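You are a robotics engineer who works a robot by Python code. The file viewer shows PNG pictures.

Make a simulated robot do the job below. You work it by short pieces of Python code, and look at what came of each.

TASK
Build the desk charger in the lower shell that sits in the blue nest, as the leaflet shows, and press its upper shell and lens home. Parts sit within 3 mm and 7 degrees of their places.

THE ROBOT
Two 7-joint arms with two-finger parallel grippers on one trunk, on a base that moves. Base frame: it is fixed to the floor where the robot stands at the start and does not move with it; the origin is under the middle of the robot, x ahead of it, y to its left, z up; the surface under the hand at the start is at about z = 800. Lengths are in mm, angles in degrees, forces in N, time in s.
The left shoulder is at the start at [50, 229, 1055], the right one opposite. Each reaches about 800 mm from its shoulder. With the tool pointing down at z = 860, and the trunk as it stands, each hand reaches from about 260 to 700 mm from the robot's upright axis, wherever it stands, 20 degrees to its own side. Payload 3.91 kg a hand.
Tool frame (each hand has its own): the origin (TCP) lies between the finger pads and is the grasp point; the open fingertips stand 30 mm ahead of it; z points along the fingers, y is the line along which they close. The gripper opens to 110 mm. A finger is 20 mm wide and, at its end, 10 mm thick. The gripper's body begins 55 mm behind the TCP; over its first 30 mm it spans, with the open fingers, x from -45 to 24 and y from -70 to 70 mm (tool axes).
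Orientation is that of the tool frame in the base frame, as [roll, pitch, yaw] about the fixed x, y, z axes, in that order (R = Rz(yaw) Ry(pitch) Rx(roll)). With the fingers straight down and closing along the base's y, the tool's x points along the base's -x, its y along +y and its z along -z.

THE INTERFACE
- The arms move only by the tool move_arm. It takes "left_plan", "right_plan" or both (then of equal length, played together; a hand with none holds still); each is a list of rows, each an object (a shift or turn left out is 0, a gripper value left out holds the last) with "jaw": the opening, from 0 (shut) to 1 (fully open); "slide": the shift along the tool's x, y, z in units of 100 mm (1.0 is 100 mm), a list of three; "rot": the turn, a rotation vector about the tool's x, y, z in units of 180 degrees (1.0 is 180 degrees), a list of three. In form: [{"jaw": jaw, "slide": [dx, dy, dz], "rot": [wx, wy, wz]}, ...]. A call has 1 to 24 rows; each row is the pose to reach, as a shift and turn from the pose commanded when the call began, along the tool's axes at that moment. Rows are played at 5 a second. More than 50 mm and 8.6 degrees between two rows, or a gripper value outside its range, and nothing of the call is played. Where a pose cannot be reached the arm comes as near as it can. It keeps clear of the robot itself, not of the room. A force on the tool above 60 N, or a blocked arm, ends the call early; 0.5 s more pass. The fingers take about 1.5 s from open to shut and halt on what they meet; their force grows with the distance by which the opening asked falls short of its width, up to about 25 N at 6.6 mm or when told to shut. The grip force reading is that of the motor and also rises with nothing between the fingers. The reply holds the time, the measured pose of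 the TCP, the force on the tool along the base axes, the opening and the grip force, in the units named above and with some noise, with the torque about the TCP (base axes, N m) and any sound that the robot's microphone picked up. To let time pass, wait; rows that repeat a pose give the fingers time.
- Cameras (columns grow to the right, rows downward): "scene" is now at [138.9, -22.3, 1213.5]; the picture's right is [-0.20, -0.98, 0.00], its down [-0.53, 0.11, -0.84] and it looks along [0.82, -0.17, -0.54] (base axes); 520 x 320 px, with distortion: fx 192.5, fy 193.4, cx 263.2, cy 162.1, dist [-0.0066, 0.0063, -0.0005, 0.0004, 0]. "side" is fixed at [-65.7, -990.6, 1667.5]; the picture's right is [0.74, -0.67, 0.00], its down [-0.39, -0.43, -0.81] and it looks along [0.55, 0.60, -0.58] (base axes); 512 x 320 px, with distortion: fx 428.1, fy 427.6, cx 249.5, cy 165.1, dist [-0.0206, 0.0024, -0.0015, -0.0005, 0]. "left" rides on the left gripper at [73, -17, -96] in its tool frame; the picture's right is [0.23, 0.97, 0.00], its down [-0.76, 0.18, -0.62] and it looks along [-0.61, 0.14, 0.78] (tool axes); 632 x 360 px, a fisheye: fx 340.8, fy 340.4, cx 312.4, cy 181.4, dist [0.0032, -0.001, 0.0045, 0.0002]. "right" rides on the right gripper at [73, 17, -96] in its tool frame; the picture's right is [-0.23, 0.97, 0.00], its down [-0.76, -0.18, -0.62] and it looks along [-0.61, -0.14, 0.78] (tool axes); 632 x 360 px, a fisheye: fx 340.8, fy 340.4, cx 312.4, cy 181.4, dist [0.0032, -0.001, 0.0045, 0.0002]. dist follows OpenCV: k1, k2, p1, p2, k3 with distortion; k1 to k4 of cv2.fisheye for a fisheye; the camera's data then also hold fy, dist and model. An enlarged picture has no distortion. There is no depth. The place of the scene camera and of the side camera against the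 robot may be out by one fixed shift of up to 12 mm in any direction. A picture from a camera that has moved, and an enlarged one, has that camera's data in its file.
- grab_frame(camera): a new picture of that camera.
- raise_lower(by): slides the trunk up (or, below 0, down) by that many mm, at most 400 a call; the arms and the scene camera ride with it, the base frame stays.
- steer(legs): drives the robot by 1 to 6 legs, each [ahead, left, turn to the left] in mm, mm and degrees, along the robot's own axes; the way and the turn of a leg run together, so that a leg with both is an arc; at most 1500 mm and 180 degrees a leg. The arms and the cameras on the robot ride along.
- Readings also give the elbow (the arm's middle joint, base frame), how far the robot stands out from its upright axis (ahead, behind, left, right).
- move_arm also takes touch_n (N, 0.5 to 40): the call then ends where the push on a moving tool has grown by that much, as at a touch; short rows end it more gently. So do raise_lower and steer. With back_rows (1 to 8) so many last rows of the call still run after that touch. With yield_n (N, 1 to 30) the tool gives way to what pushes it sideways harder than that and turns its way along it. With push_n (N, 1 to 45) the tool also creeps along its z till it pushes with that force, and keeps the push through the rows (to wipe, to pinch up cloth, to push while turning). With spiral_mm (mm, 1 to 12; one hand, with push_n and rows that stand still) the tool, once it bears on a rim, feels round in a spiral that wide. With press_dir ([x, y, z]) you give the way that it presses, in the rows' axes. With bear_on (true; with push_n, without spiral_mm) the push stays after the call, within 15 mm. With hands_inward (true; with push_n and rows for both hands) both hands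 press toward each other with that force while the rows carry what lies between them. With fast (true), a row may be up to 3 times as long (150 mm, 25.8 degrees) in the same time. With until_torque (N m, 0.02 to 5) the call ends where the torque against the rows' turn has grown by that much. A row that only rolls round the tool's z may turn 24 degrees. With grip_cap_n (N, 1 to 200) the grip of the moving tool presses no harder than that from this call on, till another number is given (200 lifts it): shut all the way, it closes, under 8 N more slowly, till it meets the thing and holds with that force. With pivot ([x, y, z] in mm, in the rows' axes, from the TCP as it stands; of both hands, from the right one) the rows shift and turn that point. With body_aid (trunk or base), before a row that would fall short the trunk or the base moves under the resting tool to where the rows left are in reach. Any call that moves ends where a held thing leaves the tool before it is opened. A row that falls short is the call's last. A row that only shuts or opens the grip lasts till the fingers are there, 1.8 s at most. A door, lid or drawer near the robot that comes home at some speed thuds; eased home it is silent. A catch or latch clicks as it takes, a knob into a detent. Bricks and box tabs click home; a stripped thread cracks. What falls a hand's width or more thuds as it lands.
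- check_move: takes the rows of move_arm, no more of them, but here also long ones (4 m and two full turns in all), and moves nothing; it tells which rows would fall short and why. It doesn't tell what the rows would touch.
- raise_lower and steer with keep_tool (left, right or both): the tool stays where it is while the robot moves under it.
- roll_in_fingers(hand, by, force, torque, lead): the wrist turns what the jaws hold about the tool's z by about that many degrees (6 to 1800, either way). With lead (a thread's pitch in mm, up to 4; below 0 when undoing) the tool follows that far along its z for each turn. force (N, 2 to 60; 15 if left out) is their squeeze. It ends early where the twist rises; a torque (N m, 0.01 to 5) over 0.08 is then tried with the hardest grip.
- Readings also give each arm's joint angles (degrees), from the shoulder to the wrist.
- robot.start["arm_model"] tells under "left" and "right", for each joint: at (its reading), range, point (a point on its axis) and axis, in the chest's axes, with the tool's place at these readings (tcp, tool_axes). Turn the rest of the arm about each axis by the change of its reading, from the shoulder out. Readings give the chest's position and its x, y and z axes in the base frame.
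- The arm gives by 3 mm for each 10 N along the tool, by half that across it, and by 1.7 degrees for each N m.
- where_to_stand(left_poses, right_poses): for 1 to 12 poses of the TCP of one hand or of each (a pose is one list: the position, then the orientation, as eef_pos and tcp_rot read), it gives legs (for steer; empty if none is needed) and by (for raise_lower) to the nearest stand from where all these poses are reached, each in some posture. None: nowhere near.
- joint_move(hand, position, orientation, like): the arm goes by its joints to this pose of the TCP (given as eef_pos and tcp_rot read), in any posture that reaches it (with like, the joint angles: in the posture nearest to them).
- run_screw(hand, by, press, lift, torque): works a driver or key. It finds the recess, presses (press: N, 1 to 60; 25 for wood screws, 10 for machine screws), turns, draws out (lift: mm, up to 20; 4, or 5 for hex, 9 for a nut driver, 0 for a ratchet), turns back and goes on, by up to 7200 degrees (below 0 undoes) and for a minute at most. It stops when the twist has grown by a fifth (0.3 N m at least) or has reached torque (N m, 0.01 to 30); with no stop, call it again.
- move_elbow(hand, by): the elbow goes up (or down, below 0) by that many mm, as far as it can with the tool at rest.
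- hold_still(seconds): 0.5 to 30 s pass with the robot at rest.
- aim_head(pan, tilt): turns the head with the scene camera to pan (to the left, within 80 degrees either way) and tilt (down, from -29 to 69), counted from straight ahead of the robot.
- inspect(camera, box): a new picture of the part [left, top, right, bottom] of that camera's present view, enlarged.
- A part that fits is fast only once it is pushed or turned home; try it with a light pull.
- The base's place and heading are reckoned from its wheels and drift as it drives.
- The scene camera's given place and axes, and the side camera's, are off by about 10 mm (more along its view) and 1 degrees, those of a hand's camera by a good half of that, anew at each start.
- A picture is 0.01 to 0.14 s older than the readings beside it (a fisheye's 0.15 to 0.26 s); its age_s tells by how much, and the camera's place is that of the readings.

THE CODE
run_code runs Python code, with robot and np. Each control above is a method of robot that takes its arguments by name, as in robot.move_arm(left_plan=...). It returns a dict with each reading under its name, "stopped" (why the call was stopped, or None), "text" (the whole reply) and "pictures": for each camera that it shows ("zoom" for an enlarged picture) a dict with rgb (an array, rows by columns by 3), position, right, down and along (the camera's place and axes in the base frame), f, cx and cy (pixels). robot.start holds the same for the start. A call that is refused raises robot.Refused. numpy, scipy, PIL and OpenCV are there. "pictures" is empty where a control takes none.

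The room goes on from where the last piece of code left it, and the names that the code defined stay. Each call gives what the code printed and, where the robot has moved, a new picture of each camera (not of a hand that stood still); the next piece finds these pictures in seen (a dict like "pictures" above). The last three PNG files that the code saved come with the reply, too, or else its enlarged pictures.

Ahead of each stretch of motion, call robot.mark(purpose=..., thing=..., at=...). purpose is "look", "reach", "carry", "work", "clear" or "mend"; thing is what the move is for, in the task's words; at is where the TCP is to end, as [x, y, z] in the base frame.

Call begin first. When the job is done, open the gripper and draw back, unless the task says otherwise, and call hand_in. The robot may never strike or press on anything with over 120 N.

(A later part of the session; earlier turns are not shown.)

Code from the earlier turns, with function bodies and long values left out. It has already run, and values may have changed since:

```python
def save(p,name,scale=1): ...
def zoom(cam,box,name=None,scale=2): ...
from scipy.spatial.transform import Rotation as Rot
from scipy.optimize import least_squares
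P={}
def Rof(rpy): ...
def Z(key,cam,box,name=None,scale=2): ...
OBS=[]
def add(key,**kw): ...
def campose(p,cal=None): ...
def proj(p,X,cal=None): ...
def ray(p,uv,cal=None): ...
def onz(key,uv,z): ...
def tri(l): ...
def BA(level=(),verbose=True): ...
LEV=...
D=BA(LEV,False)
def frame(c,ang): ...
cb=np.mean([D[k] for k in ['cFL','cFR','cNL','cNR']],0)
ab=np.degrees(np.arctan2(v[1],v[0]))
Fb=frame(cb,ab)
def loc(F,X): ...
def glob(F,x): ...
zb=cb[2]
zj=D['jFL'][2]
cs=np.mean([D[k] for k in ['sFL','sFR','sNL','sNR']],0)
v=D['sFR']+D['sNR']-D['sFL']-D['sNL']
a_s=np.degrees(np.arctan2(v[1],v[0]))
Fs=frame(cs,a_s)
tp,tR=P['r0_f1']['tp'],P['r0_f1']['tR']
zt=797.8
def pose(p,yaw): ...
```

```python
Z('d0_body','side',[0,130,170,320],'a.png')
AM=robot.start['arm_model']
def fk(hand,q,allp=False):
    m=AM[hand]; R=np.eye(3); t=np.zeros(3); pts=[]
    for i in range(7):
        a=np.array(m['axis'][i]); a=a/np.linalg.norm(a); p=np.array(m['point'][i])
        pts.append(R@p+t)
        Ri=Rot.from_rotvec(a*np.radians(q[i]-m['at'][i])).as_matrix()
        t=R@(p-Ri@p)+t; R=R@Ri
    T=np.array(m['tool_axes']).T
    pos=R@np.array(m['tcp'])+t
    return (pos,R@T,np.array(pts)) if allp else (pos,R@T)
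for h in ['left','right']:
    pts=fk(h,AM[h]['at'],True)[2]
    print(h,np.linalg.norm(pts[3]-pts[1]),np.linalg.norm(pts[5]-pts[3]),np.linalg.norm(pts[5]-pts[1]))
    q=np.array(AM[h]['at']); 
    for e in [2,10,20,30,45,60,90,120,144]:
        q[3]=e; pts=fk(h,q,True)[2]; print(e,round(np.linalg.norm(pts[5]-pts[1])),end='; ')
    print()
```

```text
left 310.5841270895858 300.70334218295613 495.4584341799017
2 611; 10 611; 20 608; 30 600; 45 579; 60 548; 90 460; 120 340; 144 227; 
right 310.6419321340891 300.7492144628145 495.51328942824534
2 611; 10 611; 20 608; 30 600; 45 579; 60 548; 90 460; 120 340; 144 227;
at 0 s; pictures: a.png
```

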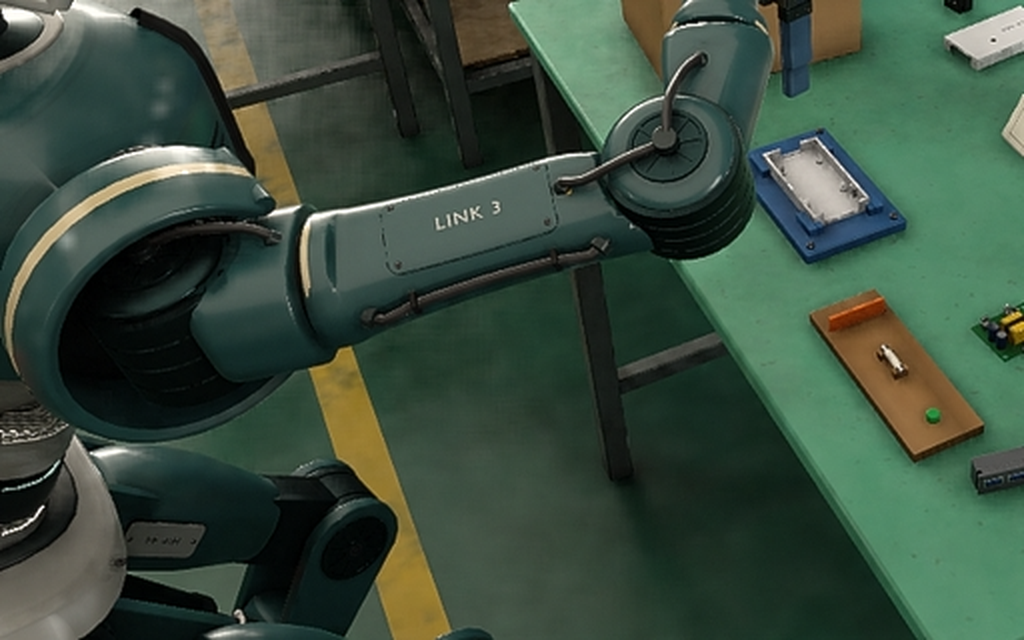

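```python
def ony(key,uv,y):
    o,d=ray(P[key],uv); return o+d*(y-o[1])/d[1]
for n,uv in [('chest',(205,50)),('chest low',(255,170)),('waist',(126,560)),('waist up',(78,435)),('thigh',(200,452)),('knee',(398,520)),('knee top',(345,462)),('wheel',(490,635))]:
    print(n,[ony('d0_body',uv,y) for y in (0,-60)])
def Rtool(yaw,tilt=0):
    # yaw: heading of the hand's front (-tool x); tilt: fingers lean toward that heading
    return Rot.from_euler('z',yaw,degrees=True).as_matrix()@Rot.from_euler('y',-tilt,degrees=True).as_matrix()@np.diag([-1.,1,-1])
def ik(hand,pos,R,q0,w=0.02):
    lo,hi=np.array(AM[hand]['range']).T
    def f(q):
        p,Rr=fk(hand,q)
        return np.concatenate([p-pos,Rot.from_matrix(Rr@R.T).as_rotvec()*300,(q-q0)*w])
    s=least_squares(f,np.clip(q0,lo+0.01,hi-0.01),bounds=(lo,hi))
    return s.x,np.linalg.norm(s.fun[:3]),np.degrees(np.linalg.norm(s.fun[3:6])/300)
def reach(hand,stand,p,yaw,zc=1055,tilt=0,q0=None):
    Rb=Rot.from_euler('z',stand[2],degrees=True).as_matrix()
    pc=Rb.T@(np.array(p,float)-[stand[0],stand[1],zc])
    q0=np.array(AM[hand]['at']) if q0 is None else q0
    return ik(hand,pc,Rb.T@Rtool(yaw,tilt),q0)
for yaw in [-180,-135,-103,-60,-13,30,77,120]:
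    print(yaw,reach('right',(200,-100,0),(606,-155,860),yaw))
```

```text
chest [array([ 158.88,    0.  , 1089.02]), array([ 145.27,  -60.  , 1123.66])]
chest low [array([165.87,   0.  , 973.35]), array([ 151.83,  -60.  , 1014.97])]
waist [array([-27.84,   0.  , 659.86]), array([-30.18, -60.  , 720.4 ])]
waist up [array([-19.54,   0.  , 807.72]), array([-22.38, -60.  , 859.34])]
thigh [array([ 54.3,   0. , 730.8]), array([ 47.  , -60.  , 787.06])]
knee [array([190.45,   0.  , 526.73]), array([174.93, -60.  , 595.31])]
knee top [array([160.97,  -0.  , 634.51]), array([147.23, -60.  , 696.58])]
wheel [array([246.94,   0.  , 283.35]), array([228.01, -60.  , 366.63])]
-180 (array([  63.17,   19.63,  -60.07,  106.69, -110.48,  115.  ,   75.75]), np.float64(0.018419969285782066), np.float64(0.0032549270099787695))
-135 (array([  70.06,   22.76,  -68.12,  106.69, -104.35,  107.98,   33.11]), np.float64(0.014756508053507882), np.float64(0.002722289861006058))
-103 (array([  73.99,   24.05,  -72.66,  106.69, -101.28,  104.12,    2.02]), np.float64(0.012333131147575147), np.float64(0.002302235987171719))
-60 (array([ 77.04,  24.82, -76.15, 106.69, -99.04, 101.2 , -40.44]), np.float64(0.009130384546888755), np.float64(0.0016846280410256012))
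-13 (array([ 79.19,  25.25, -78.61, 106.69, -97.52,  99.17, -87.14]), np.float64(0.0057679707928116625), np.float64(0.0010122797681436611))
30 (array([  80.6 ,   25.49,  -80.22,  106.69,  -96.55,   97.84, -129.97]), np.float64(0.0031971871242261847), np.float64(0.0005641588207926503))
77 (array([  92.36,   25.64,  -93.61,  108.9 ,  -90.03,   87.15, -172.  ]), np.float64(9.480299850998716), np.float64(2.1626241705955667))
120 (array([ 138.92,   -5.17, -147.  ,  128.04, -100.49,   19.19, -172.  ]), np.float64(65.23545621020938), np.float64(17.068440596386296))
at 0 s; pictures: none, as the robot has not moved
```

```python
Z('r0_fuse','right',[122,50,172,90],'a.png')
Z('s0_fuse','scene',[326,186,370,213],'b.png')
Z('d0_fuse','side',[224,214,272,258],'c.png')
```

```text
at 0 s; pictures: a.png, b.png, c.png
```

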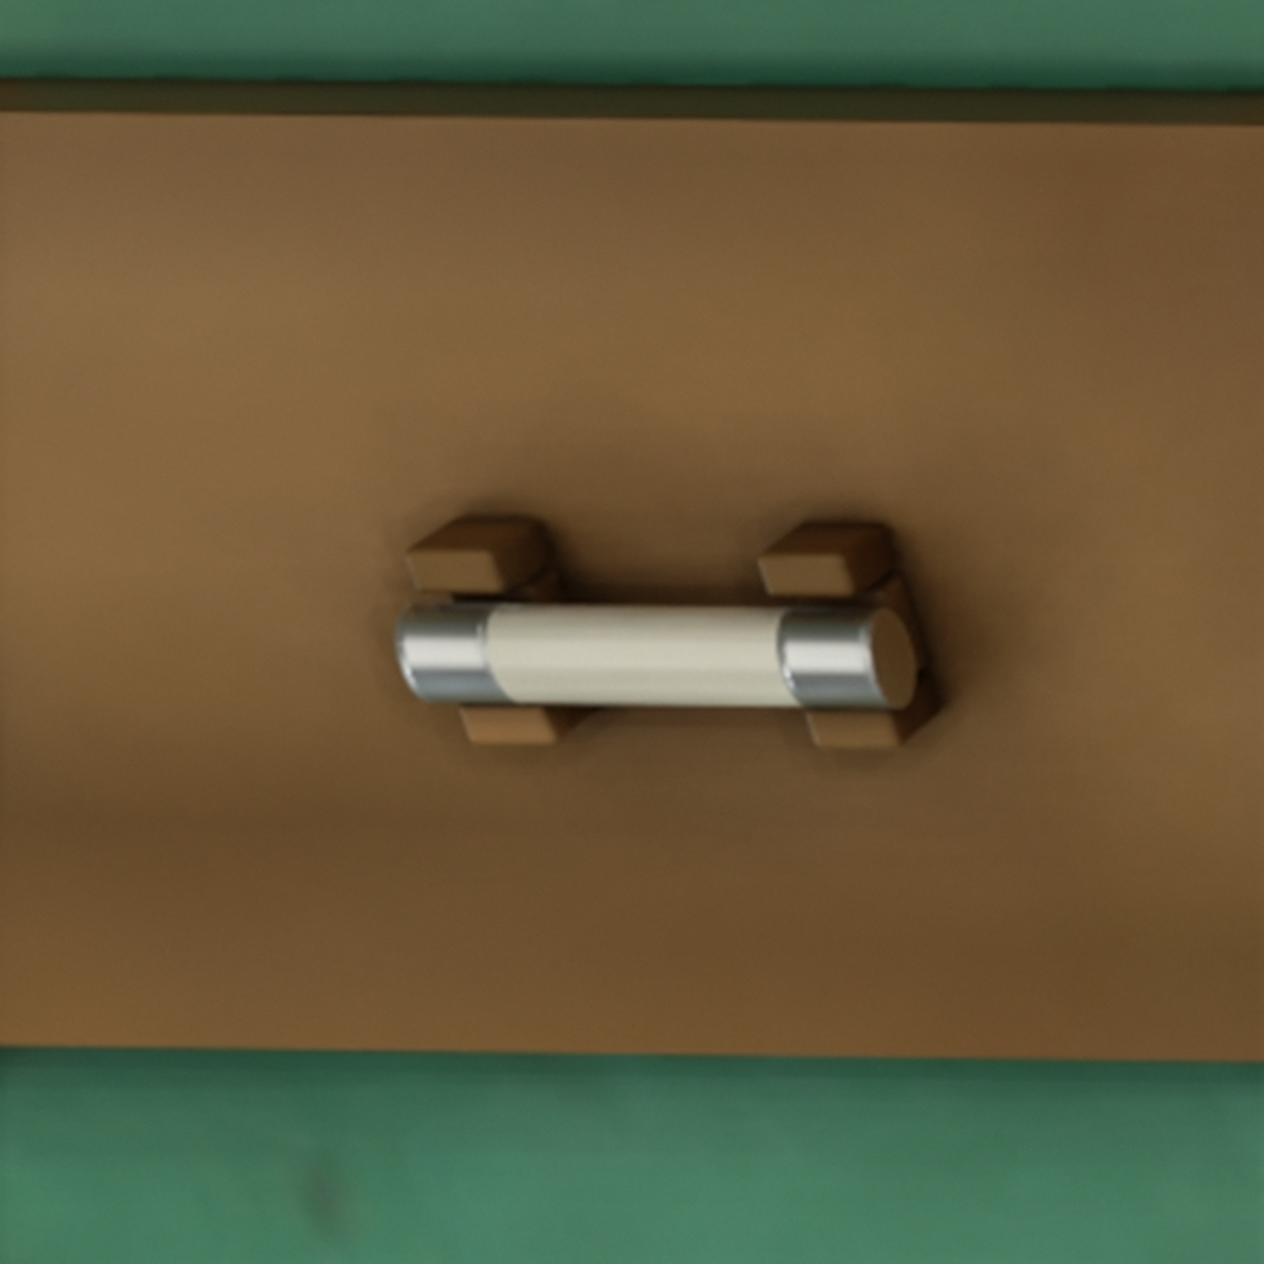

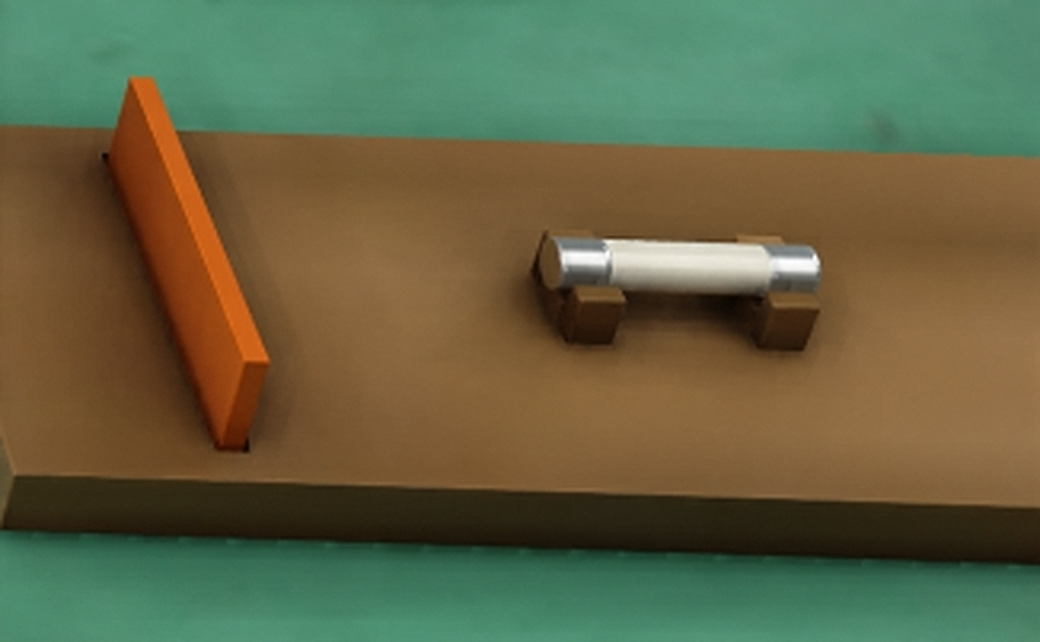

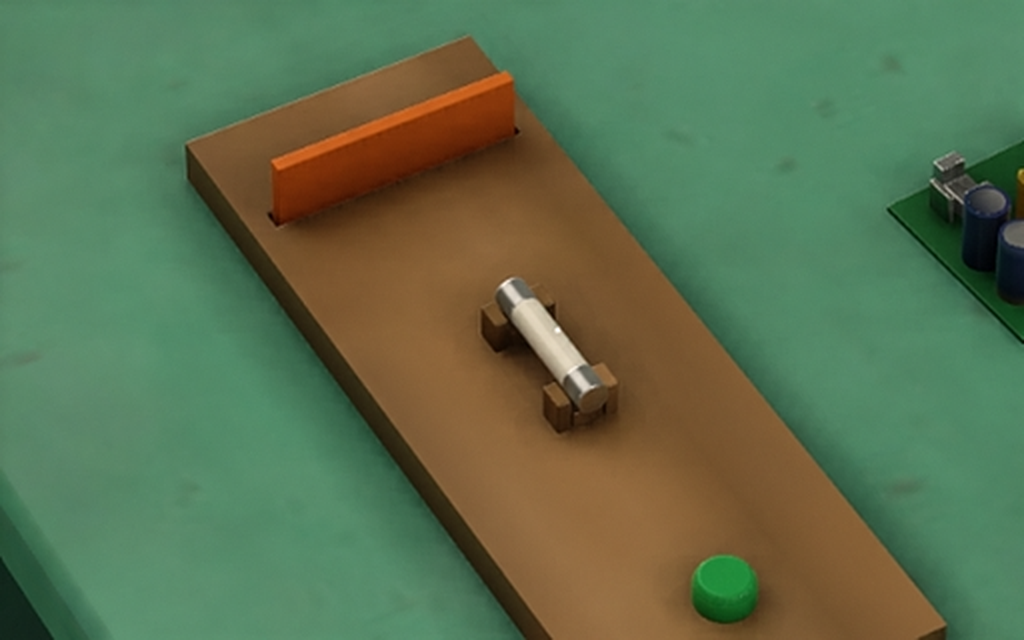

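```python
Z('r0_sR','right',[308,80,368,140],'a.png')
Z('r0_sL','right',[378,82,438,142],'b.png')
Z('d0_shell','side',[208,169,248,199],'c.png')
Z('s0_shell','scene',[252,171,298,197])
```

```text
at 0 s; pictures: a.png, b.png, c.png
```

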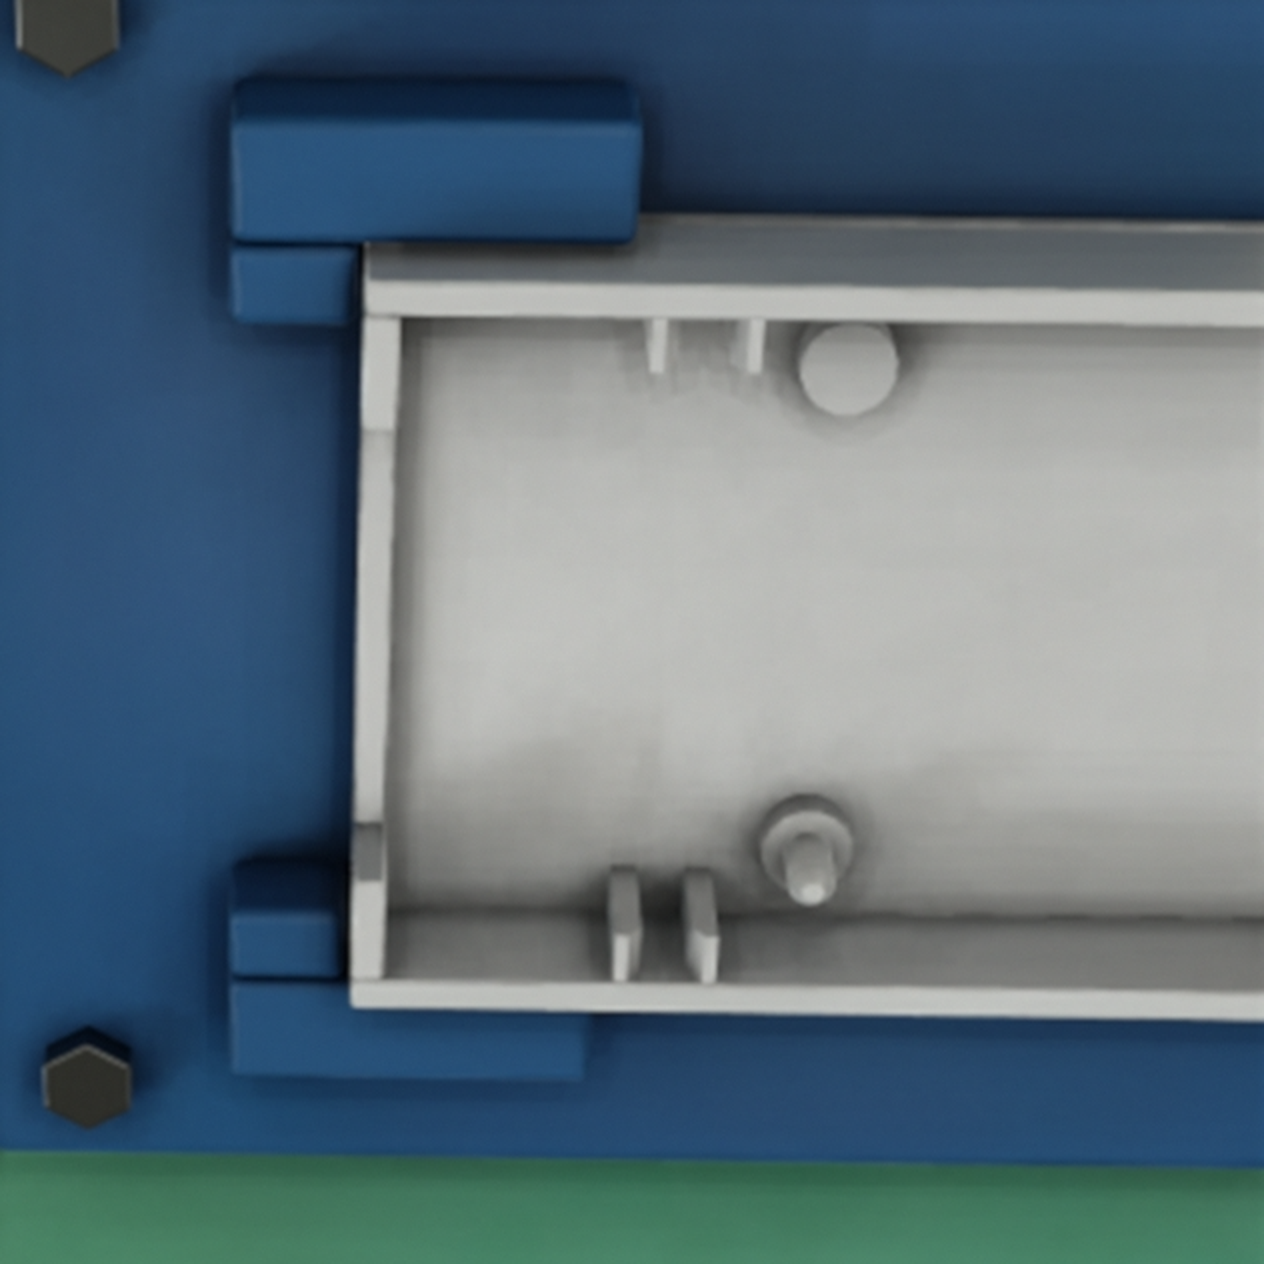

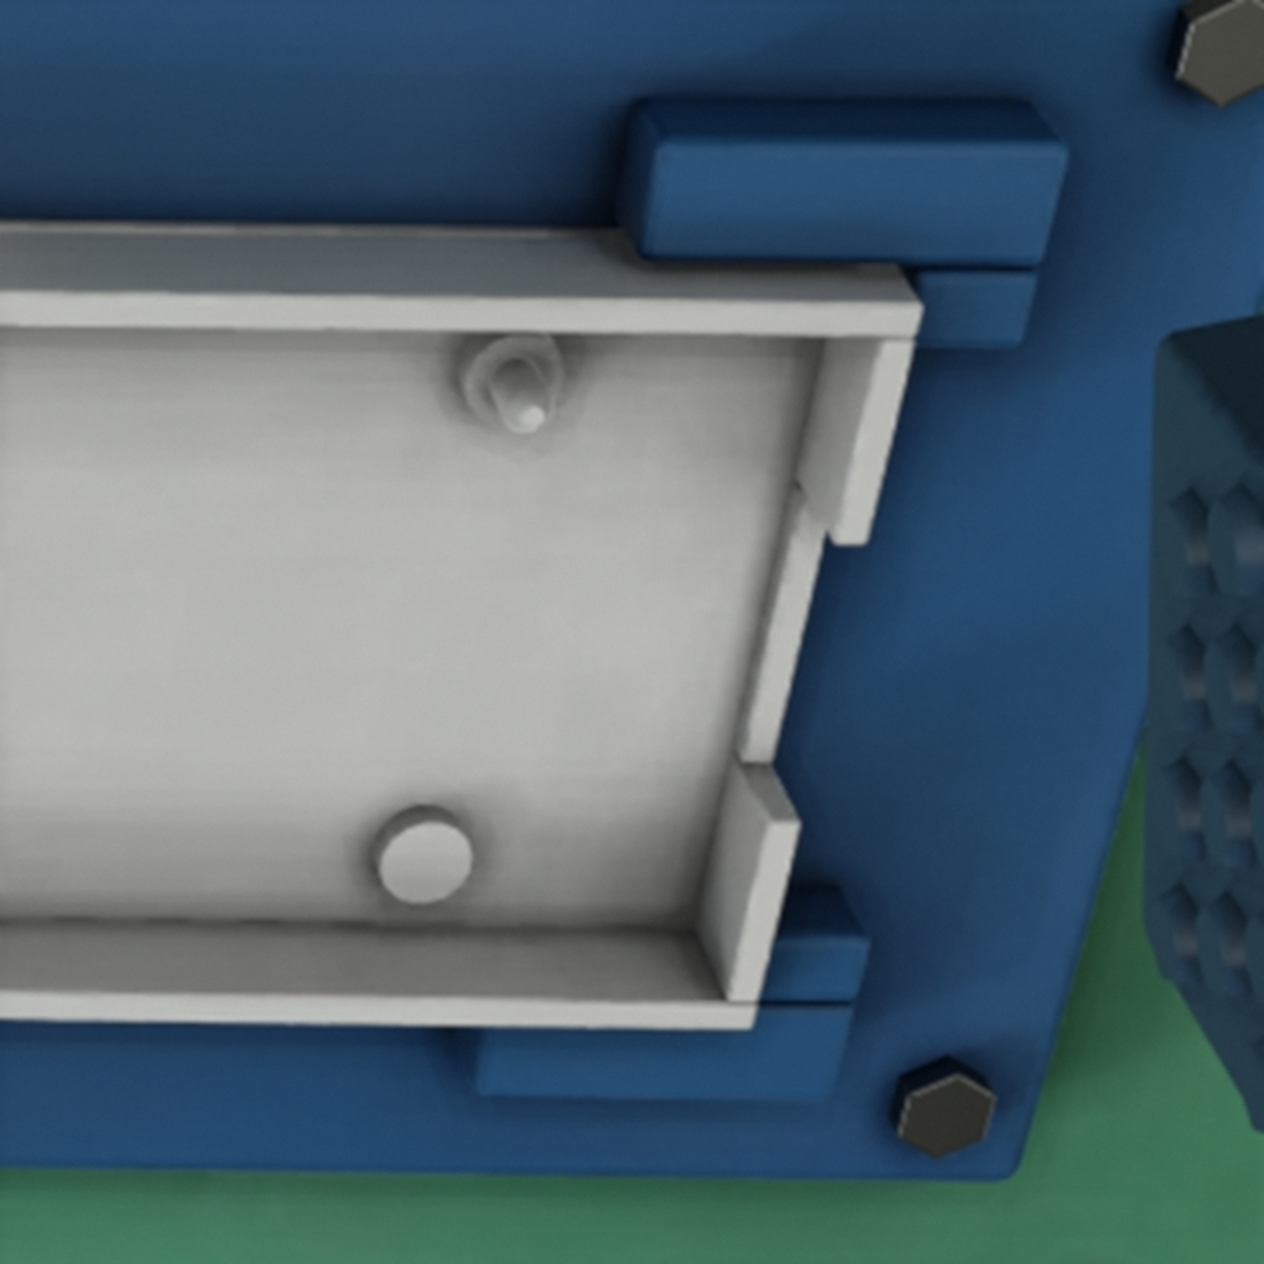

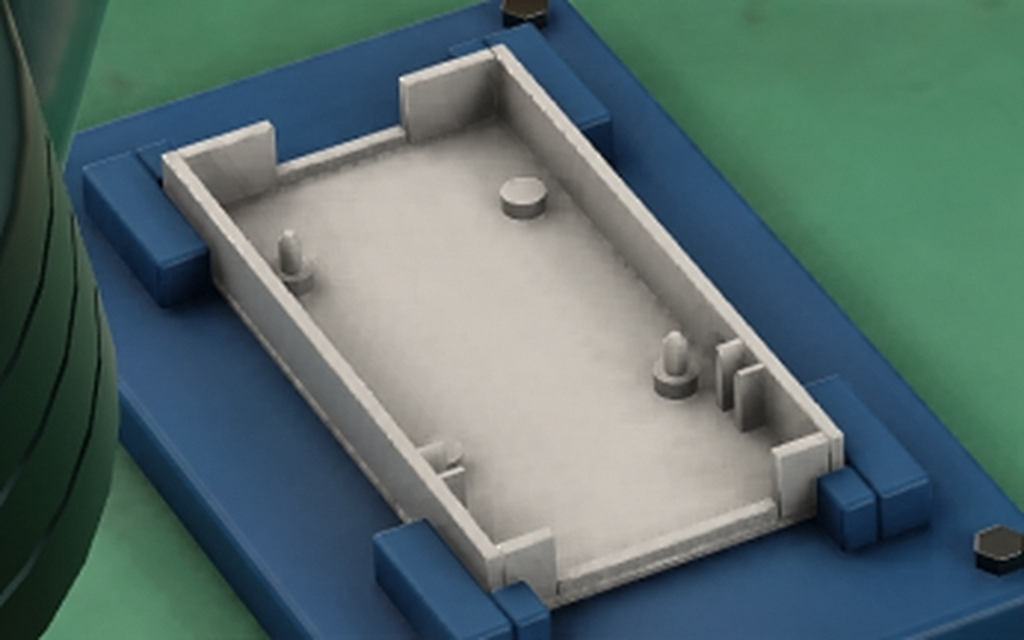

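```python
add('r0_sR',sNR=(364,281),sFR=(351,1007),pNR=(849,368),pFR=(812,889),bFR=(87,1085),nRF=(354,880),nRN=(362,430))
add('r0_sL',sNL=(922,303),sFL=(753,1029),pNL=(533,415),pFL=(425,861),bFL=(946,1115),nLN=(866,545),nLF=(800,821))
add('d0_shell',sNL=(162,155),sFL=(502,44),sFR=(845,434),sNR=(489,559),pNL=(289,231),pFR=(675,333),pFL=(523,192),nLN=(268,120),nLF=(399,77),nRF=(776,456),bFR=(999,543))
add('r0_fuse',fuL=(893,659),kNR=(453,571),kNL=(804,575))
add('s0_fuse',fuL=(550,263),kNR=(793,301),kNL=(600,295),wN=(257,362),wF=(141,78))
add('d0_fuse',fuR=(594,398),kNR=(556,393),kNL=(495,311),wN=(276,163),wF=(510,74),lens=(725,575),tNL=(186,144),tFL=(469,36),tFR=(946,626))
add('r0_tray',wN=(1037,596),wF=(1086,823))
OBS[:]=[o for o in OBS if not (o[0] in('r0_nest','d0_nest') and o[1] in('pNL','pFR'))]
D=BA(LEV,False)
def shellframe():
    cs=np.mean([D[k] for k in ['sFL','sFR','sNL','sNR']],0); v=D['sFR']+D['sNR']-D['sFL']-D['sNL']; a=np.degrees(np.arctan2(v[1],v[0]))
    return frame(cs,a),a
Fs,a_s=shellframe(); print(Fs[0],a_s)
def show(F,names):
    for k in names.split(): print(k,loc(F,D[k]),[(kk,np.round(proj(P[kk],D[k])-uv,1).tolist()) for kk,m,uv in OBS if m==k])
show(Fs,'sFL sFR sNL sNR pFL pNR pFR pNL nRF nLN nLF fuL kNR kNL wN wF lens tNL tFL tFR tNR')
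zr=Fs[0][2]
for n,k,uv in [('nRN','r0_sR',(362,430)),('inner NR','r0_sR',(401,318)),('inner FR','r0_sR',(385,981)),('inner NL','r0_sL',(882,337)),('inner FL','r0_sL',(728,1002)),('rib','r0_sR',(648,372)),('rib','r0_sR',(667,372)),('rib','r0_sR',(746,373)),('rib','r0_sR',(762,373)),('ribF','r0_sR',(612,933)),('ribF','r0_sR',(628,933)),('ribF','r0_sR',(702,935)),('ribF','r0_sR',(718,935))]:
    print(n,loc(Fs,onz(k,uv,zr)))
zf=D['fuL'][2]
print('fuR',loc(Fs,onz('d0_fuse',(594,398),zf)))
print('fuse dia',loc(Fs,onz('r0_fuse',(640,604),zf))-loc(Fs,onz('r0_fuse',(655,706),zf)))
Z('d0_hs','side',[326,241,352,261],'a.png')
Z('d0_usb','side',[266,258,300,284],'b.png')
Z('s0_usb','scene',[385,185,411,207],'c.png')
```

```text
[ 605.89 -155.8   825.2 ] -103.26398479344641
sFL [-55.24  29.06  -0.01] [('r0_nest', [-2.0, -0.7]), ('s0_nest', [-1.4, 0.4]), ('d0_nest', [-0.9, -1.2]), ('r0_sL', [-0.1, -0.2]), ('d0_shell', [1.1, -1.2])]
sFR [55.08 29.02  0.01] [('r0_nest', [0.4, 0.3]), ('s0_nest', [-1.0, -0.2]), ('d0_nest', [-0.0, -0.4]), ('r0_sR', [-0.4, -0.2]), ('d0_shell', [0.0, 0.8])]
sNL [-54.96 -29.06   0.  ] [('r0_nest', [-0.3, -0.6]), ('s0_nest', [0.0, -0.3]), ('d0_nest', [0.0, 0.3]), ('r0_sL', [0.3, 0.1]), ('d0_shell', [0.4, 0.0])]
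sNR [ 55.12 -29.02  -0.01] [('r0_nest', [-0.3, -3.1]), ('s0_nest', [2.2, -0.3]), ('d0_nest', [-3.4, -0.8]), ('r0_sR', [0.6, 1.1]), ('d0_shell', [0.8, 0.7])]
pFL [-30.03  19.5   -8.34] [('r0_nest', [-0.5, 0.3]), ('s0_nest', [0.6, 1.6]), ('d0_nest', [-0.8, 1.0]), ('r0_sL', [0.3, 0.1]), ('d0_shell', [0.6, -1.5])]
Traceback (most recent call last):
  File "code17", line 17, in <module>
    show(Fs,'sFL sFR sNL sNR pFL pNR pFR pNL nRF nLN nLF fuL kNR kNL wN wF lens tNL tFL tFR tNR')
    ~~~~^^^^^^^^^^^^^^^^^^^^^^^^^^^^^^^^^^^^^^^^^^^^^^^^^^^^^^^^^^^^^^^^^^^^^^^^^^^^^^^^^^^^^^^^^
  File "code17", line 16, in show
    for k in names.split(): print(k,loc(F,D[k]),[(kk,np.round(proj(P[kk],D[k])-uv,1).tolist()) for kk,m,uv in OBS if m==k])
                                          ~^^^
KeyError: 'pNR'
at 0 s; pictures: none, as the robot has not moved
```

```python
def show(F,names):
    for k in names.split():
        if k in D: print(k,loc(F,D[k]),[(kk,np.round(proj(P[kk],D[k])-uv,1).tolist()) for kk,m,uv in OBS if m==k])
show(Fs,'pFR pNL nRF nLN nLF fuL kNR kNL wN wF lens tNL tFL tFR tNR')
zr=Fs[0][2]
for n,k,uv in [('nRN','r0_sR',(362,430)),('inner NR','r0_sR',(401,318)),('inner FR','r0_sR',(385,981)),('inner NL','r0_sL',(882,337)),('inner FL','r0_sL',(728,1002)),('rib','r0_sR',(648,372)),('rib','r0_sR',(667,372)),('rib','r0_sR',(746,373)),('rib','r0_sR',(762,373)),('ribF','r0_sR',(612,933)),('ribF','r0_sR',(628,933)),('ribF','r0_sR',(702,935)),('ribF','r0_sR',(718,935))]:
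    print(n,loc(Fs,onz(k,uv,zr)))
zf=D['fuL'][2]
print('fuR',loc(Fs,onz('d0_fuse',(594,398),zf)))
print('fuse dia',loc(Fs,onz('r0_fuse',(640,604),zf))-loc(Fs,onz('r0_fuse',(655,706),zf)))
Z('d0_hs','side',[326,241,352,261],'a.png')
Z('d0_usb','side',[266,258,300,284],'b.png')
Z('s0_usb','scene',[385,185,411,207],'c.png')
```

```text
pFR [20.17 19.11 -1.45] [('s0_nest', [0.7, 0.7]), ('r0_sR', [0.2, 1.0]), ('d0_shell', [-1.4, 0.8])]
pNL [-29.95 -19.93  -1.36] [('s0_nest', [0.1, -1.1]), ('r0_sL', [0.2, 0.0]), ('d0_shell', [-0.2, 0.9])]
nRF [55.02 17.65  0.53] [('r0_sR', [0.0, -0.1]), ('d0_shell', [0.2, -0.1])]
nLN [-55.01 -11.11   0.12] [('r0_sL', [0.0, -0.5]), ('d0_shell', [0.9, -0.6])]
nLF [-54.99  11.05   0.16] [('r0_sL', [0.0, -0.1]), ('d0_shell', [0.2, -0.1])]
fuL [224.16 -49.71  -8.96] [('r0_fuse', [-0.1, 0.0]), ('s0_fuse', [-0.1, 0.0])]
kNR [252.25 -55.45  -8.64] [('r0_fuse', [0.0, -0.8]), ('s0_fuse', [-0.5, -1.1]), ('d0_fuse', [1.1, 0.4])]
kNL [228.23 -55.48  -8.47] [('r0_fuse', [0.1, -0.5]), ('s0_fuse', [-0.4, -1.9]), ('d0_fuse', [-0.0, 1.7])]
wN [177.99 -76.45  -1.89] [('s0_fuse', [-0.6, -0.7]), ('d0_fuse', [-0.9, 1.5]), ('r0_tray', [-0.7, 0.3])]
wF [178.1  -24.44  -1.9 ] [('s0_fuse', [-0.3, -0.5]), ('d0_fuse', [-0.6, 1.0]), ('r0_tray', [-0.3, 0.4])]
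lens [305.04 -50.27 -10.77] [('r0_tray', [-0.2, 2.6]), ('s0_parts', [0.2, 1.2]), ('d0_parts', [-0.0, -0.8]), ('d0_fuse', [-0.7, 0.4])]
tNL [149.75 -82.43 -16.71] [('r0_tray', [-6.2, 3.6]), ('s0_parts', [-0.8, 1.4]), ('d0_parts', [-0.6, 0.3]), ('d0_fuse', [-1.2, -1.3])]
tFL [150.35 -18.36 -16.67] [('r0_tray', [-0.8, 0.4]), ('s0_parts', [-1.5, 1.0]), ('d0_parts', [-0.2, -0.9]), ('d0_fuse', [0.2, 0.8])]
tFR [330.75 -18.29 -16.68] [('r0_tray', [0.1, -1.0]), ('s0_parts', [-1.0, 1.1]), ('d0_parts', [1.3, -1.5]), ('r0_board', [-0.3, -0.7]), ('d0_fuse', [1.1, -0.1])]
tNR [330.02 -82.25 -16.7 ] [('r0_tray', [-0.8, 0.2]), ('s0_parts', [-0.4, 0.9]), ('d0_parts', [0.4, -1.2])]
nRN [ 55.1  -18.13   0.  ]
inner NR [ 52.53 -26.46   0.  ]
inner FR [52.48 26.7   0.  ]
inner NL [-52.73 -26.58   0.  ]
inner FL [-52.85  26.73   0.  ]
rib [ 35.08 -22.72   0.  ]
rib [ 33.74 -22.74   0.  ]
rib [ 28.19 -22.73   0.  ]
rib [ 27.07 -22.75   0.  ]
ribF [35.28 22.23  0.  ]
ribF [34.06 22.22  0.  ]
ribF [28.41 22.3   0.  ]
ribF [27.2  22.28  0.  ]
fuR [256.41 -49.86  -8.96]
fuse dia [-1.32 -6.92  0.  ]
at 0 s; pictures: a.png, b.png, c.png
```

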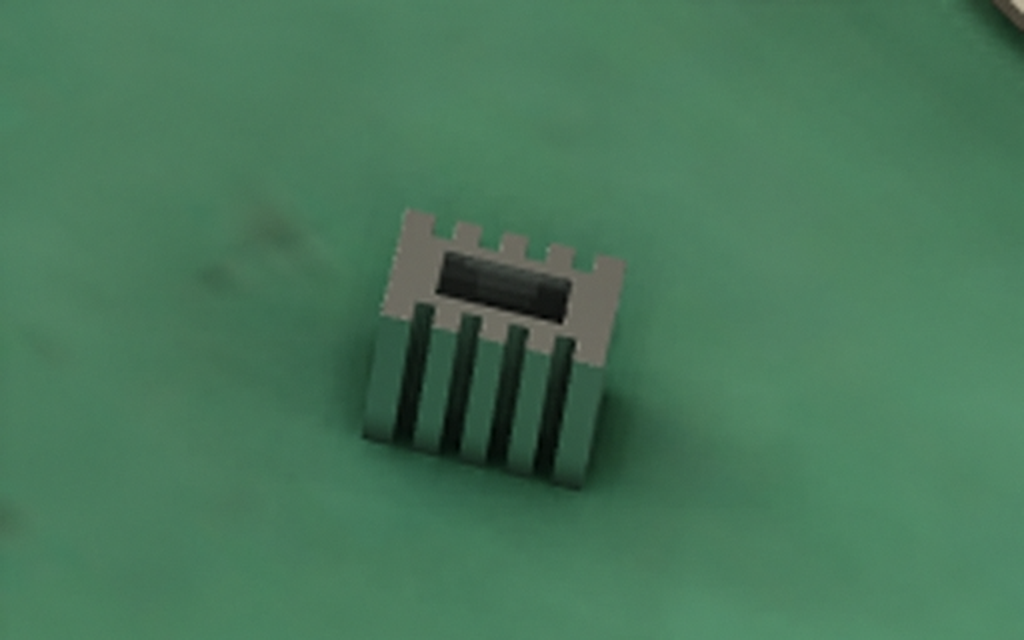

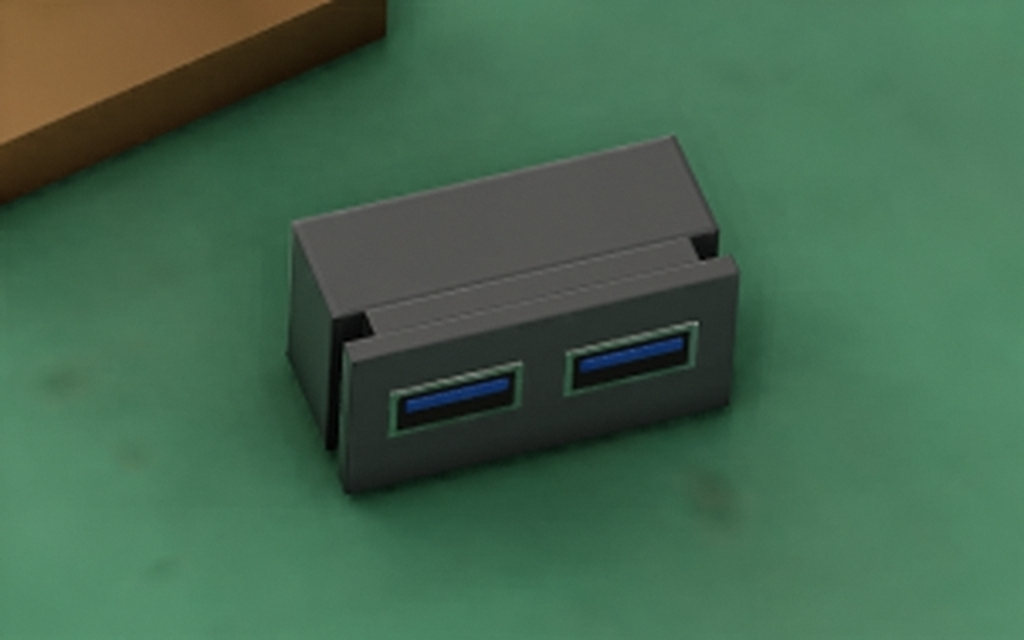

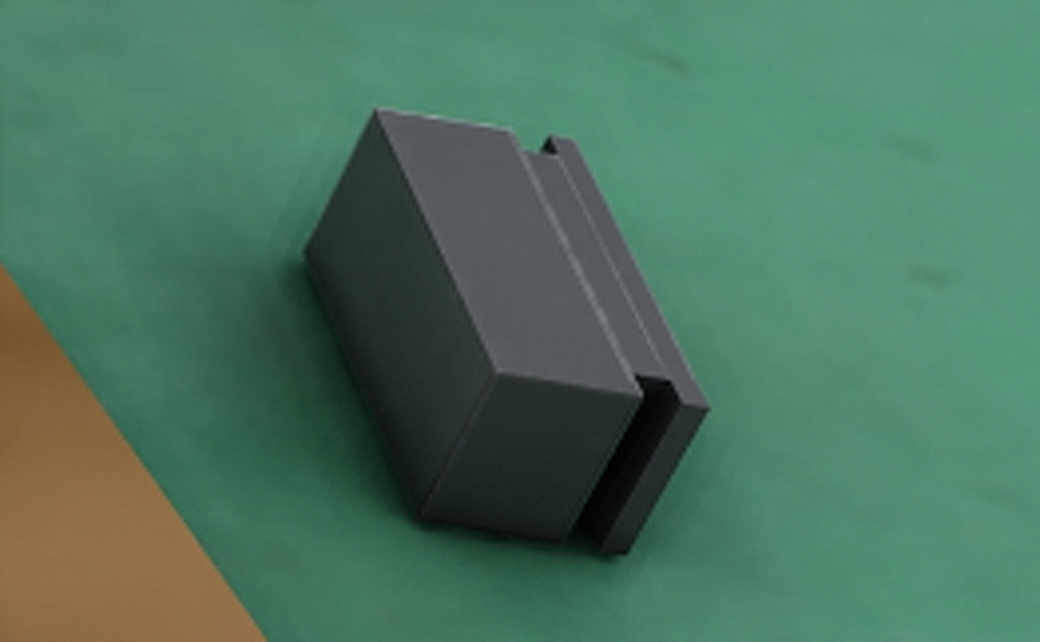

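```python
add('d0_hs',hL=(405,208),hF=(626,260),hR=(603,366),hN=(381,315))
add('d0_usb',uNL=(293,222),uFL=(674,136),uFR=(739,273),uNR=(352,361),ubN=(334,317),ubF=(719,230),ufN=(343,343),ufF=(731,256),uNRb=(346,493))
add('s0_usb',uFL=(376,108),uNL=(498,372),uFR=(574,139),uNR=(710,409),ubN=(642,392),ubF=(513,130),ufN=(683,403),ufF=(550,136),uNRb=(628,555))
D=BA(LEV,False); Fs,a_s=shellframe(); print(Fs[0],a_s)
c=np.mean([D[k] for k in 'uNL uFL uFR uNR'.split()],0); v=D['uFL']+D['uFR']-D['uNL']-D['uNR']; au=np.degrees(np.arctan2(v[1],v[0]))-90
Fu=frame(c,au); print('usb',c,au); show(Fu,'uNL uFL uFR uNR ubN ubF ufN ufF uNRb')
for uv in [(365,309),(691,236)]: print('neck',loc(Fu,onz('d0_usb',uv,c[2]-0.3)))
c=np.mean([D[k] for k in 'hN hL hF hR'.split()],0); v=D['hF']+D['hR']-D['hL']-D['hN']; ah=np.degrees(np.arctan2(v[1],v[0]))
Fh=frame(c,ah); print('hs',c,ah); show(Fh,'hN hL hF hR')
for uv in [(446,251),(572,279),(563,325),(436,294)]: print('hole',loc(Fh,onz('d0_hs',uv,c[2])))
Z('d0_in','side',[259,121,283,138],'a.png')
Z('d0_up','side',[262,128,302,153],'b.png')
Z('s0_up','scene',[226,131,256,153],'c.png')
```

```text
[ 605.09 -156.42  825.22] -103.29900737625378
usb [ 486.34 -515.97  820.33] -116.66368502934588
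uNL [ -9.49 -21.07   0.02] [('r0_tray', [0.2, 0.5]), ('s0_parts', [2.0, -0.0]), ('d0_parts', [0.5, 0.9]), ('d0_usb', [-0.4, 0.2]), ('s0_usb', [-0.7, -0.1])]
uFL [-9.43 20.96 -0.  ] [('r0_tray', [1.2, 2.2]), ('s0_parts', [-0.0, -0.6]), ('d0_parts', [-1.3, -0.6]), ('d0_usb', [-0.4, 0.9]), ('s0_usb', [0.5, -0.3])]
uFR [ 9.43 21.19 -0.02] [('r0_tray', [-1.3, -0.3]), ('s0_parts', [4.2, 1.0]), ('d0_parts', [0.9, 4.3]), ('d0_usb', [-0.1, -1.2]), ('s0_usb', [-1.1, -0.2])]
uNR [  9.49 -21.08   0.  ] [('r0_tray', [-1.3, -0.6]), ('s0_parts', [0.9, 0.6]), ('d0_parts', [2.8, 4.9]), ('d0_usb', [-0.5, -0.1]), ('s0_usb', [-1.3, -0.6])]
ubN [  3.55 -20.86   0.22] [('d0_usb', [0.9, -1.7]), ('s0_usb', [0.4, 2.0])]
ubF [ 3.69 21.11 -0.03] [('d0_usb', [-0.3, 0.5]), ('s0_usb', [-0.1, -0.5])]
ufN [  7.12 -21.17   0.15] [('d0_usb', [0.2, -0.4]), ('s0_usb', [0.1, 0.4])]
ufF [ 7.24 21.12 -0.06] [('d0_usb', [-0.2, 0.3]), ('s0_usb', [-0.1, -0.3])]
uNRb [  9.69 -20.98 -20.34] [('d0_usb', [0.2, -0.3]), ('s0_usb', [0.1, 0.3])]
neck [  3.21 -17.46  -0.3 ]
neck [ 3.37 18.18 -0.3 ]
hs [ 643.94 -570.29  814.6 ] -61.0870183378237
hN [-9.54 -6.44 -0.03] [('s0_parts', [0.3, 0.6]), ('d0_parts', [2.0, 2.2]), ('r0_board', [-0.7, 0.2]), ('d0_hs', [-0.4, -1.0])]
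hL [-9.6   6.44  0.01] [('s0_parts', [-0.3, -2.7]), ('d0_parts', [2.8, -0.7]), ('r0_board', [0.3, 0.3]), ('d0_hs', [-0.7, 0.8])]
hF [9.58 6.45 0.  ] [('s0_parts', [-1.2, -2.1]), ('d0_parts', [0.3, 2.0]), ('r0_board', [-0.1, 1.5]), ('d0_hs', [-0.5, 0.5])]
hR [ 9.55 -6.45  0.02] [('s0_parts', [0.1, 1.7]), ('d0_parts', [0.7, 4.0]), ('r0_board', [0.4, 1.7]), ('d0_hs', [-0.3, -0.0])]
hole [-5.36  2.64  0.  ]
hole [5.52 2.82 0.  ]
hole [ 5.59 -2.77  0.  ]
hole [-5.38 -2.65  0.  ]
at 0 s; pictures: a.png, b.png, c.png
```

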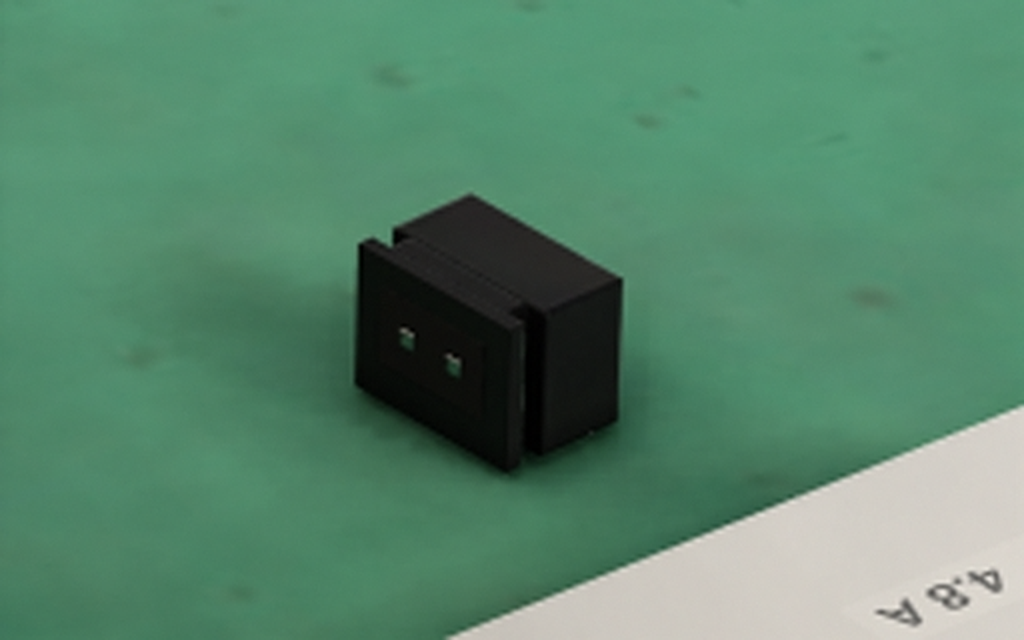

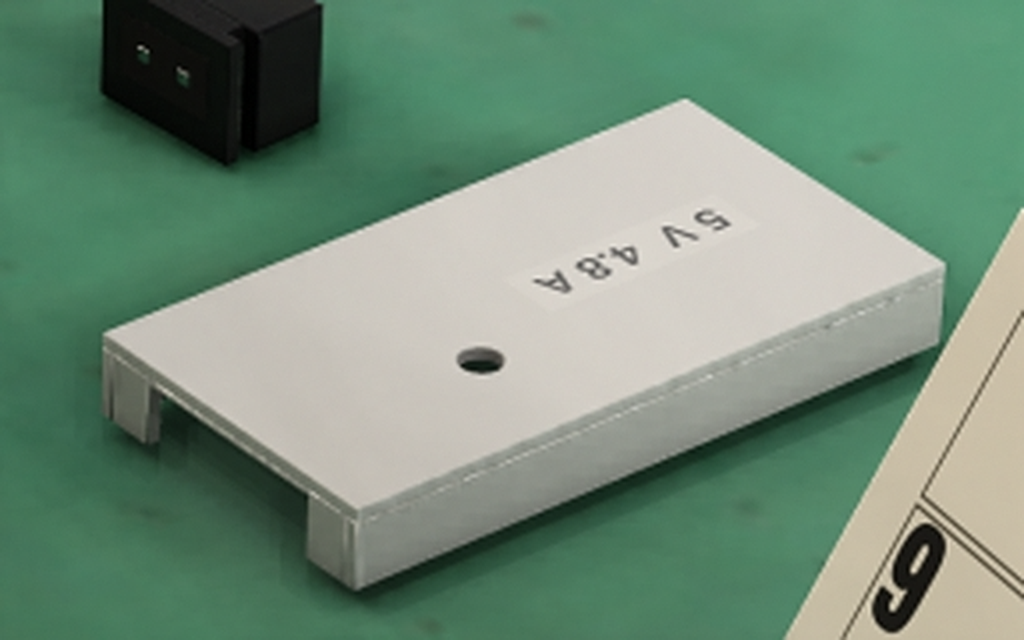

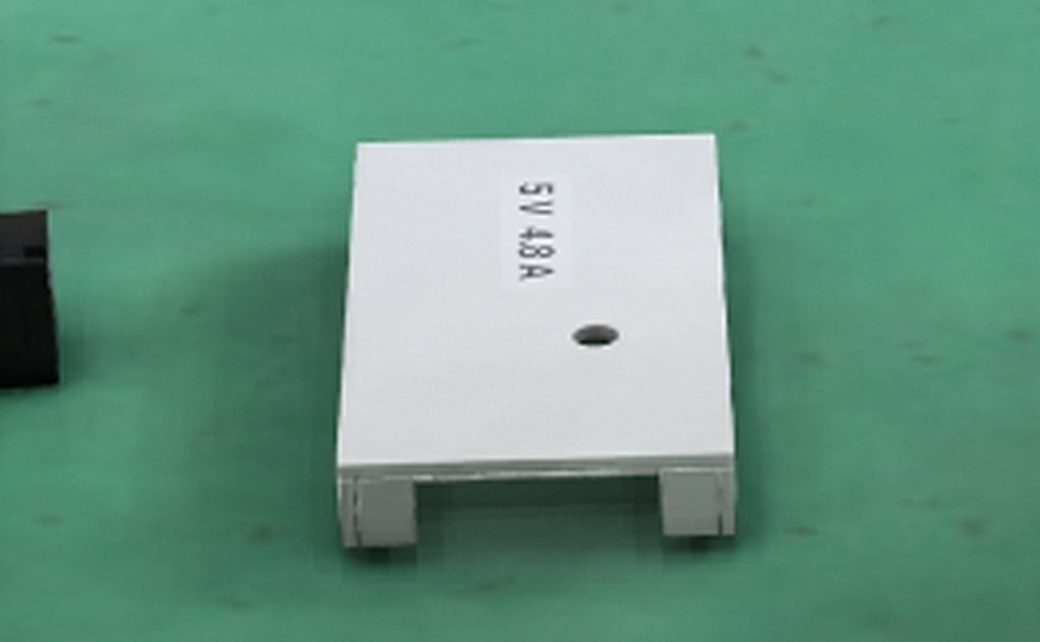

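```python
add('d0_in',iFR=(623,279),iNR=(512,324),iNRb=(509,473),iNL=(359,244),iFL=(471,194),ip1=(407,338),ip2=(453,364))
add('d0_up',oNL=(103,335),oFL=(685,98),oFR=(946,265),oNR=(359,510),oH=(481,360))
add('s0_up',oFL=(357,143),oFR=(715,134),oNL=(337,465),oNR=(735,455),oH=(596,335),iFR=(48,210),iNRb=(59,384))
D=BA(LEV,False); Fs,a_s=shellframe()
KP={'right':[('board',(612,-417,837),-9),('nest',(600,-152,856),-103),('nestHi',(600,-152,920),-103),('fuse',(502,-378,845),-103),('fuse2',(502,-378,845),-13),('hs',(644,-570,835),-151),('hsHi',(644,-570,900),-151),('bar',(515,-318,845),-103),('usb',(486,-516,840),-117),('lens',(487,-441,840),-103)],
    'left':[('inlet',(955,3,838),177),('inletHi',(955,3,920),177),('up',(932,-85,835),-6),('upHi',(932,-85,920),-6),('nest',(617,-105,857),77),('nestHi',(605,-156,920),77)]}
for st in [(232,-88,-30),(230,-100,-25),(240,-90,-35)]:
    print(st)
    for h in KP:
        for n,p,y in KP[h]:
            q0=np.array(AM[h]['at']); q0[6]=0 if (h=='right' and y<-60) else (50 if (h=='left' and y>60) else -120)
            q,e,a=reach(h,st,p,y,q0=q0)
            print('  ',h,n,np.round(q),round(e,1),round(a,1),'elbow z',round(fk(h,q,True)[2][3][2]+1055))
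```

```text
(232, -88, -30)
   right board [  80.   26.  -82.   89.  -99.   94. -140.] 0.0 0.0 elbow z 1010
   right nest [ 83.  -7. -85.  88. -97.  96. -13.] 0.0 0.0 elbow z 1019
   right nestHi [ 89.  -8. -79.  87. -91. 101. -12.] 0.0 0.0 elbow z 1055
   right fuse [ 79.  38. -81. 118. -97.  96. -28.] 0.0 0.0 elbow z 1009
   right fuse2 [  78.   38.  -80.  118.  -97.   96. -118.] 0.0 0.0 elbow z 1005
   right hs [ 82.  27. -81.  60. -99.  92. -27.] 0.0 0.0 elbow z 1020
   right hsHi [ 88.  27. -79.  60. -97.  98. -27.] 0.0 0.0 elbow z 1050
   right bar [ 79.  28. -83. 117. -98.  96. -19.] 0.0 0.0 elbow z 1004
   right usb [ 78.  55. -80. 109. -96.  92. -40.] 0.0 0.0 elbow z 1020
   right lens [ 78.  49. -81. 117. -97.  94. -39.] 0.0 0.0 elbow z 1014
   left inlet [ 82.  45. -79.  49. -98.  91.  30.] 0.0 0.0 elbow z 1027
   left inletHi [ 91.  45. -78.  48. -98. 100.  29.] 0.0 0.0 elbow z 1063
   left up [  82.   37.  -80.   50.  -98.   91. -143.] 0.0 0.0 elbow z 1024
   left upHi [  91.   36.  -78.   49.  -97.  100. -144.] 0.0 0.0 elbow z 1063
   left nest [ 80.  53. -80. 130. -94.  95.   3.] 0.0 0.0 elbow z 1021
   left nestHi [ 85.  40. -73. 123. -86. 103.   9.] 0.0 0.0 elbow z 1039
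(230, -100, -25)
   right board [  79.   32.  -81.   95.  -99.   94. -135.] 0.0 0.0 elbow z 1008
   right nest [ 83.  -4. -84.  91. -97.  96.  -8.] 0.0 0.0 elbow z 1017
   right nestHi [ 89.  -4. -79.  90. -91. 101.  -8.] 0.0 0.0 elbow z 1053
   right fuse [ 78.  43. -81. 123. -97.  95. -23.] 0.0 0.0 elbow z 1009
   right fuse2 [  77.   43.  -80.  123.  -97.   96. -113.] 0.0 0.0 elbow z 1006
   right hs [ 81.  36. -80.  69. -99.  92. -22.] 0.0 0.0 elbow z 1018
   right hsHi [ 87.  36. -78.  69. -96.  99. -21.] 0.0 0.0 elbow z 1045
   right bar [ 79.  32. -82. 121. -97.  97. -14.] 0.0 0.0 elbow z 1003
   right usb [ 78.  62. -81. 115. -95.  91. -36.] 0.0 0.0 elbow z 1025
   right lens [ 78.  54. -81. 122. -96.  93. -35.] 0.0 0.0 elbow z 1017
   left inlet [ 84.  35. -80.  38. -98.  90.  24.] 0.0 0.0 elbow z 1030
   left inletHi [ 92.  35. -80.  37. -98.  98.  24.] 0.0 0.0 elbow z 1069
   left up [  84.   28.  -80.   40.  -99.   90. -149.] 0.0 0.0 elbow z 1027
   left upHi [  92.   27.  -80.   39.  -98.   98. -149.] 0.0 0.0 elbow z 1068
   left nest [ 80.  48. -80. 126. -94.  96.  -0.] 0.0 0.0 elbow z 1019
   left nestHi [ 85.  36. -74. 120. -87. 104.   6.] 0.0 0.0 elbow z 1039
(240, -90, -35)
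   right board [  81.   20.  -82.   85.  -99.   94. -142.] 0.0 0.0 elbow z 1010
   right nest [ 83. -12. -86.  85. -97.  95. -15.] 0.0 0.0 elbow z 1021
   right nestHi [ 90. -13. -80.  84. -91. 100. -15.] 0.0 0.0 elbow z 1058
   right fuse [ 79.  32. -82. 115. -97.  96. -30.] 0.0 0.0 elbow z 1008
   right fuse2 [  78.   32.  -81.  115.  -98.   97. -120.] 0.0 0.0 elbow z 1003
   right hs [ 83.  19. -81.  54. -99.  91. -30.] 0.0 0.0 elbow z 1022
   right hsHi [ 89.  19. -80.  54. -97.  98. -30.] 0.0 0.0 elbow z 1053
   right bar [ 80.  22. -83. 114. -98.  96. -21.] 0.0 0.0 elbow z 1005
   right usb [ 79.  49. -80. 106. -97.  93. -41.] 0.0 0.0 elbow z 1016
   right lens [ 79.  42. -82. 114. -97.  94. -41.] 0.0 0.0 elbow z 1011
   left inlet [ 80.  57. -78.  60. -96.  90.  34.] 0.0 0.0 elbow z 1028
   left inletHi [ 89.  57. -77.  60. -97. 101.  34.] 0.0 0.0 elbow z 1057
   left up [  81.   49.  -79.   62.  -97.   91. -138.] 0.0 0.0 elbow z 1023
   left upHi [  89.   48.  -77.   61.  -96.  101. -138.] 0.0 0.0 elbow z 1057
   left nest [ 79.  60. -80. 135. -93.  94.   7.] 0.0 0.0 elbow z 1027
   left nestHi [ 85.  47. -72. 128. -84. 103.  14.] 0.0 0.0 elbow z 1040
at 0 s; pictures: none, as the robot has not moved
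```

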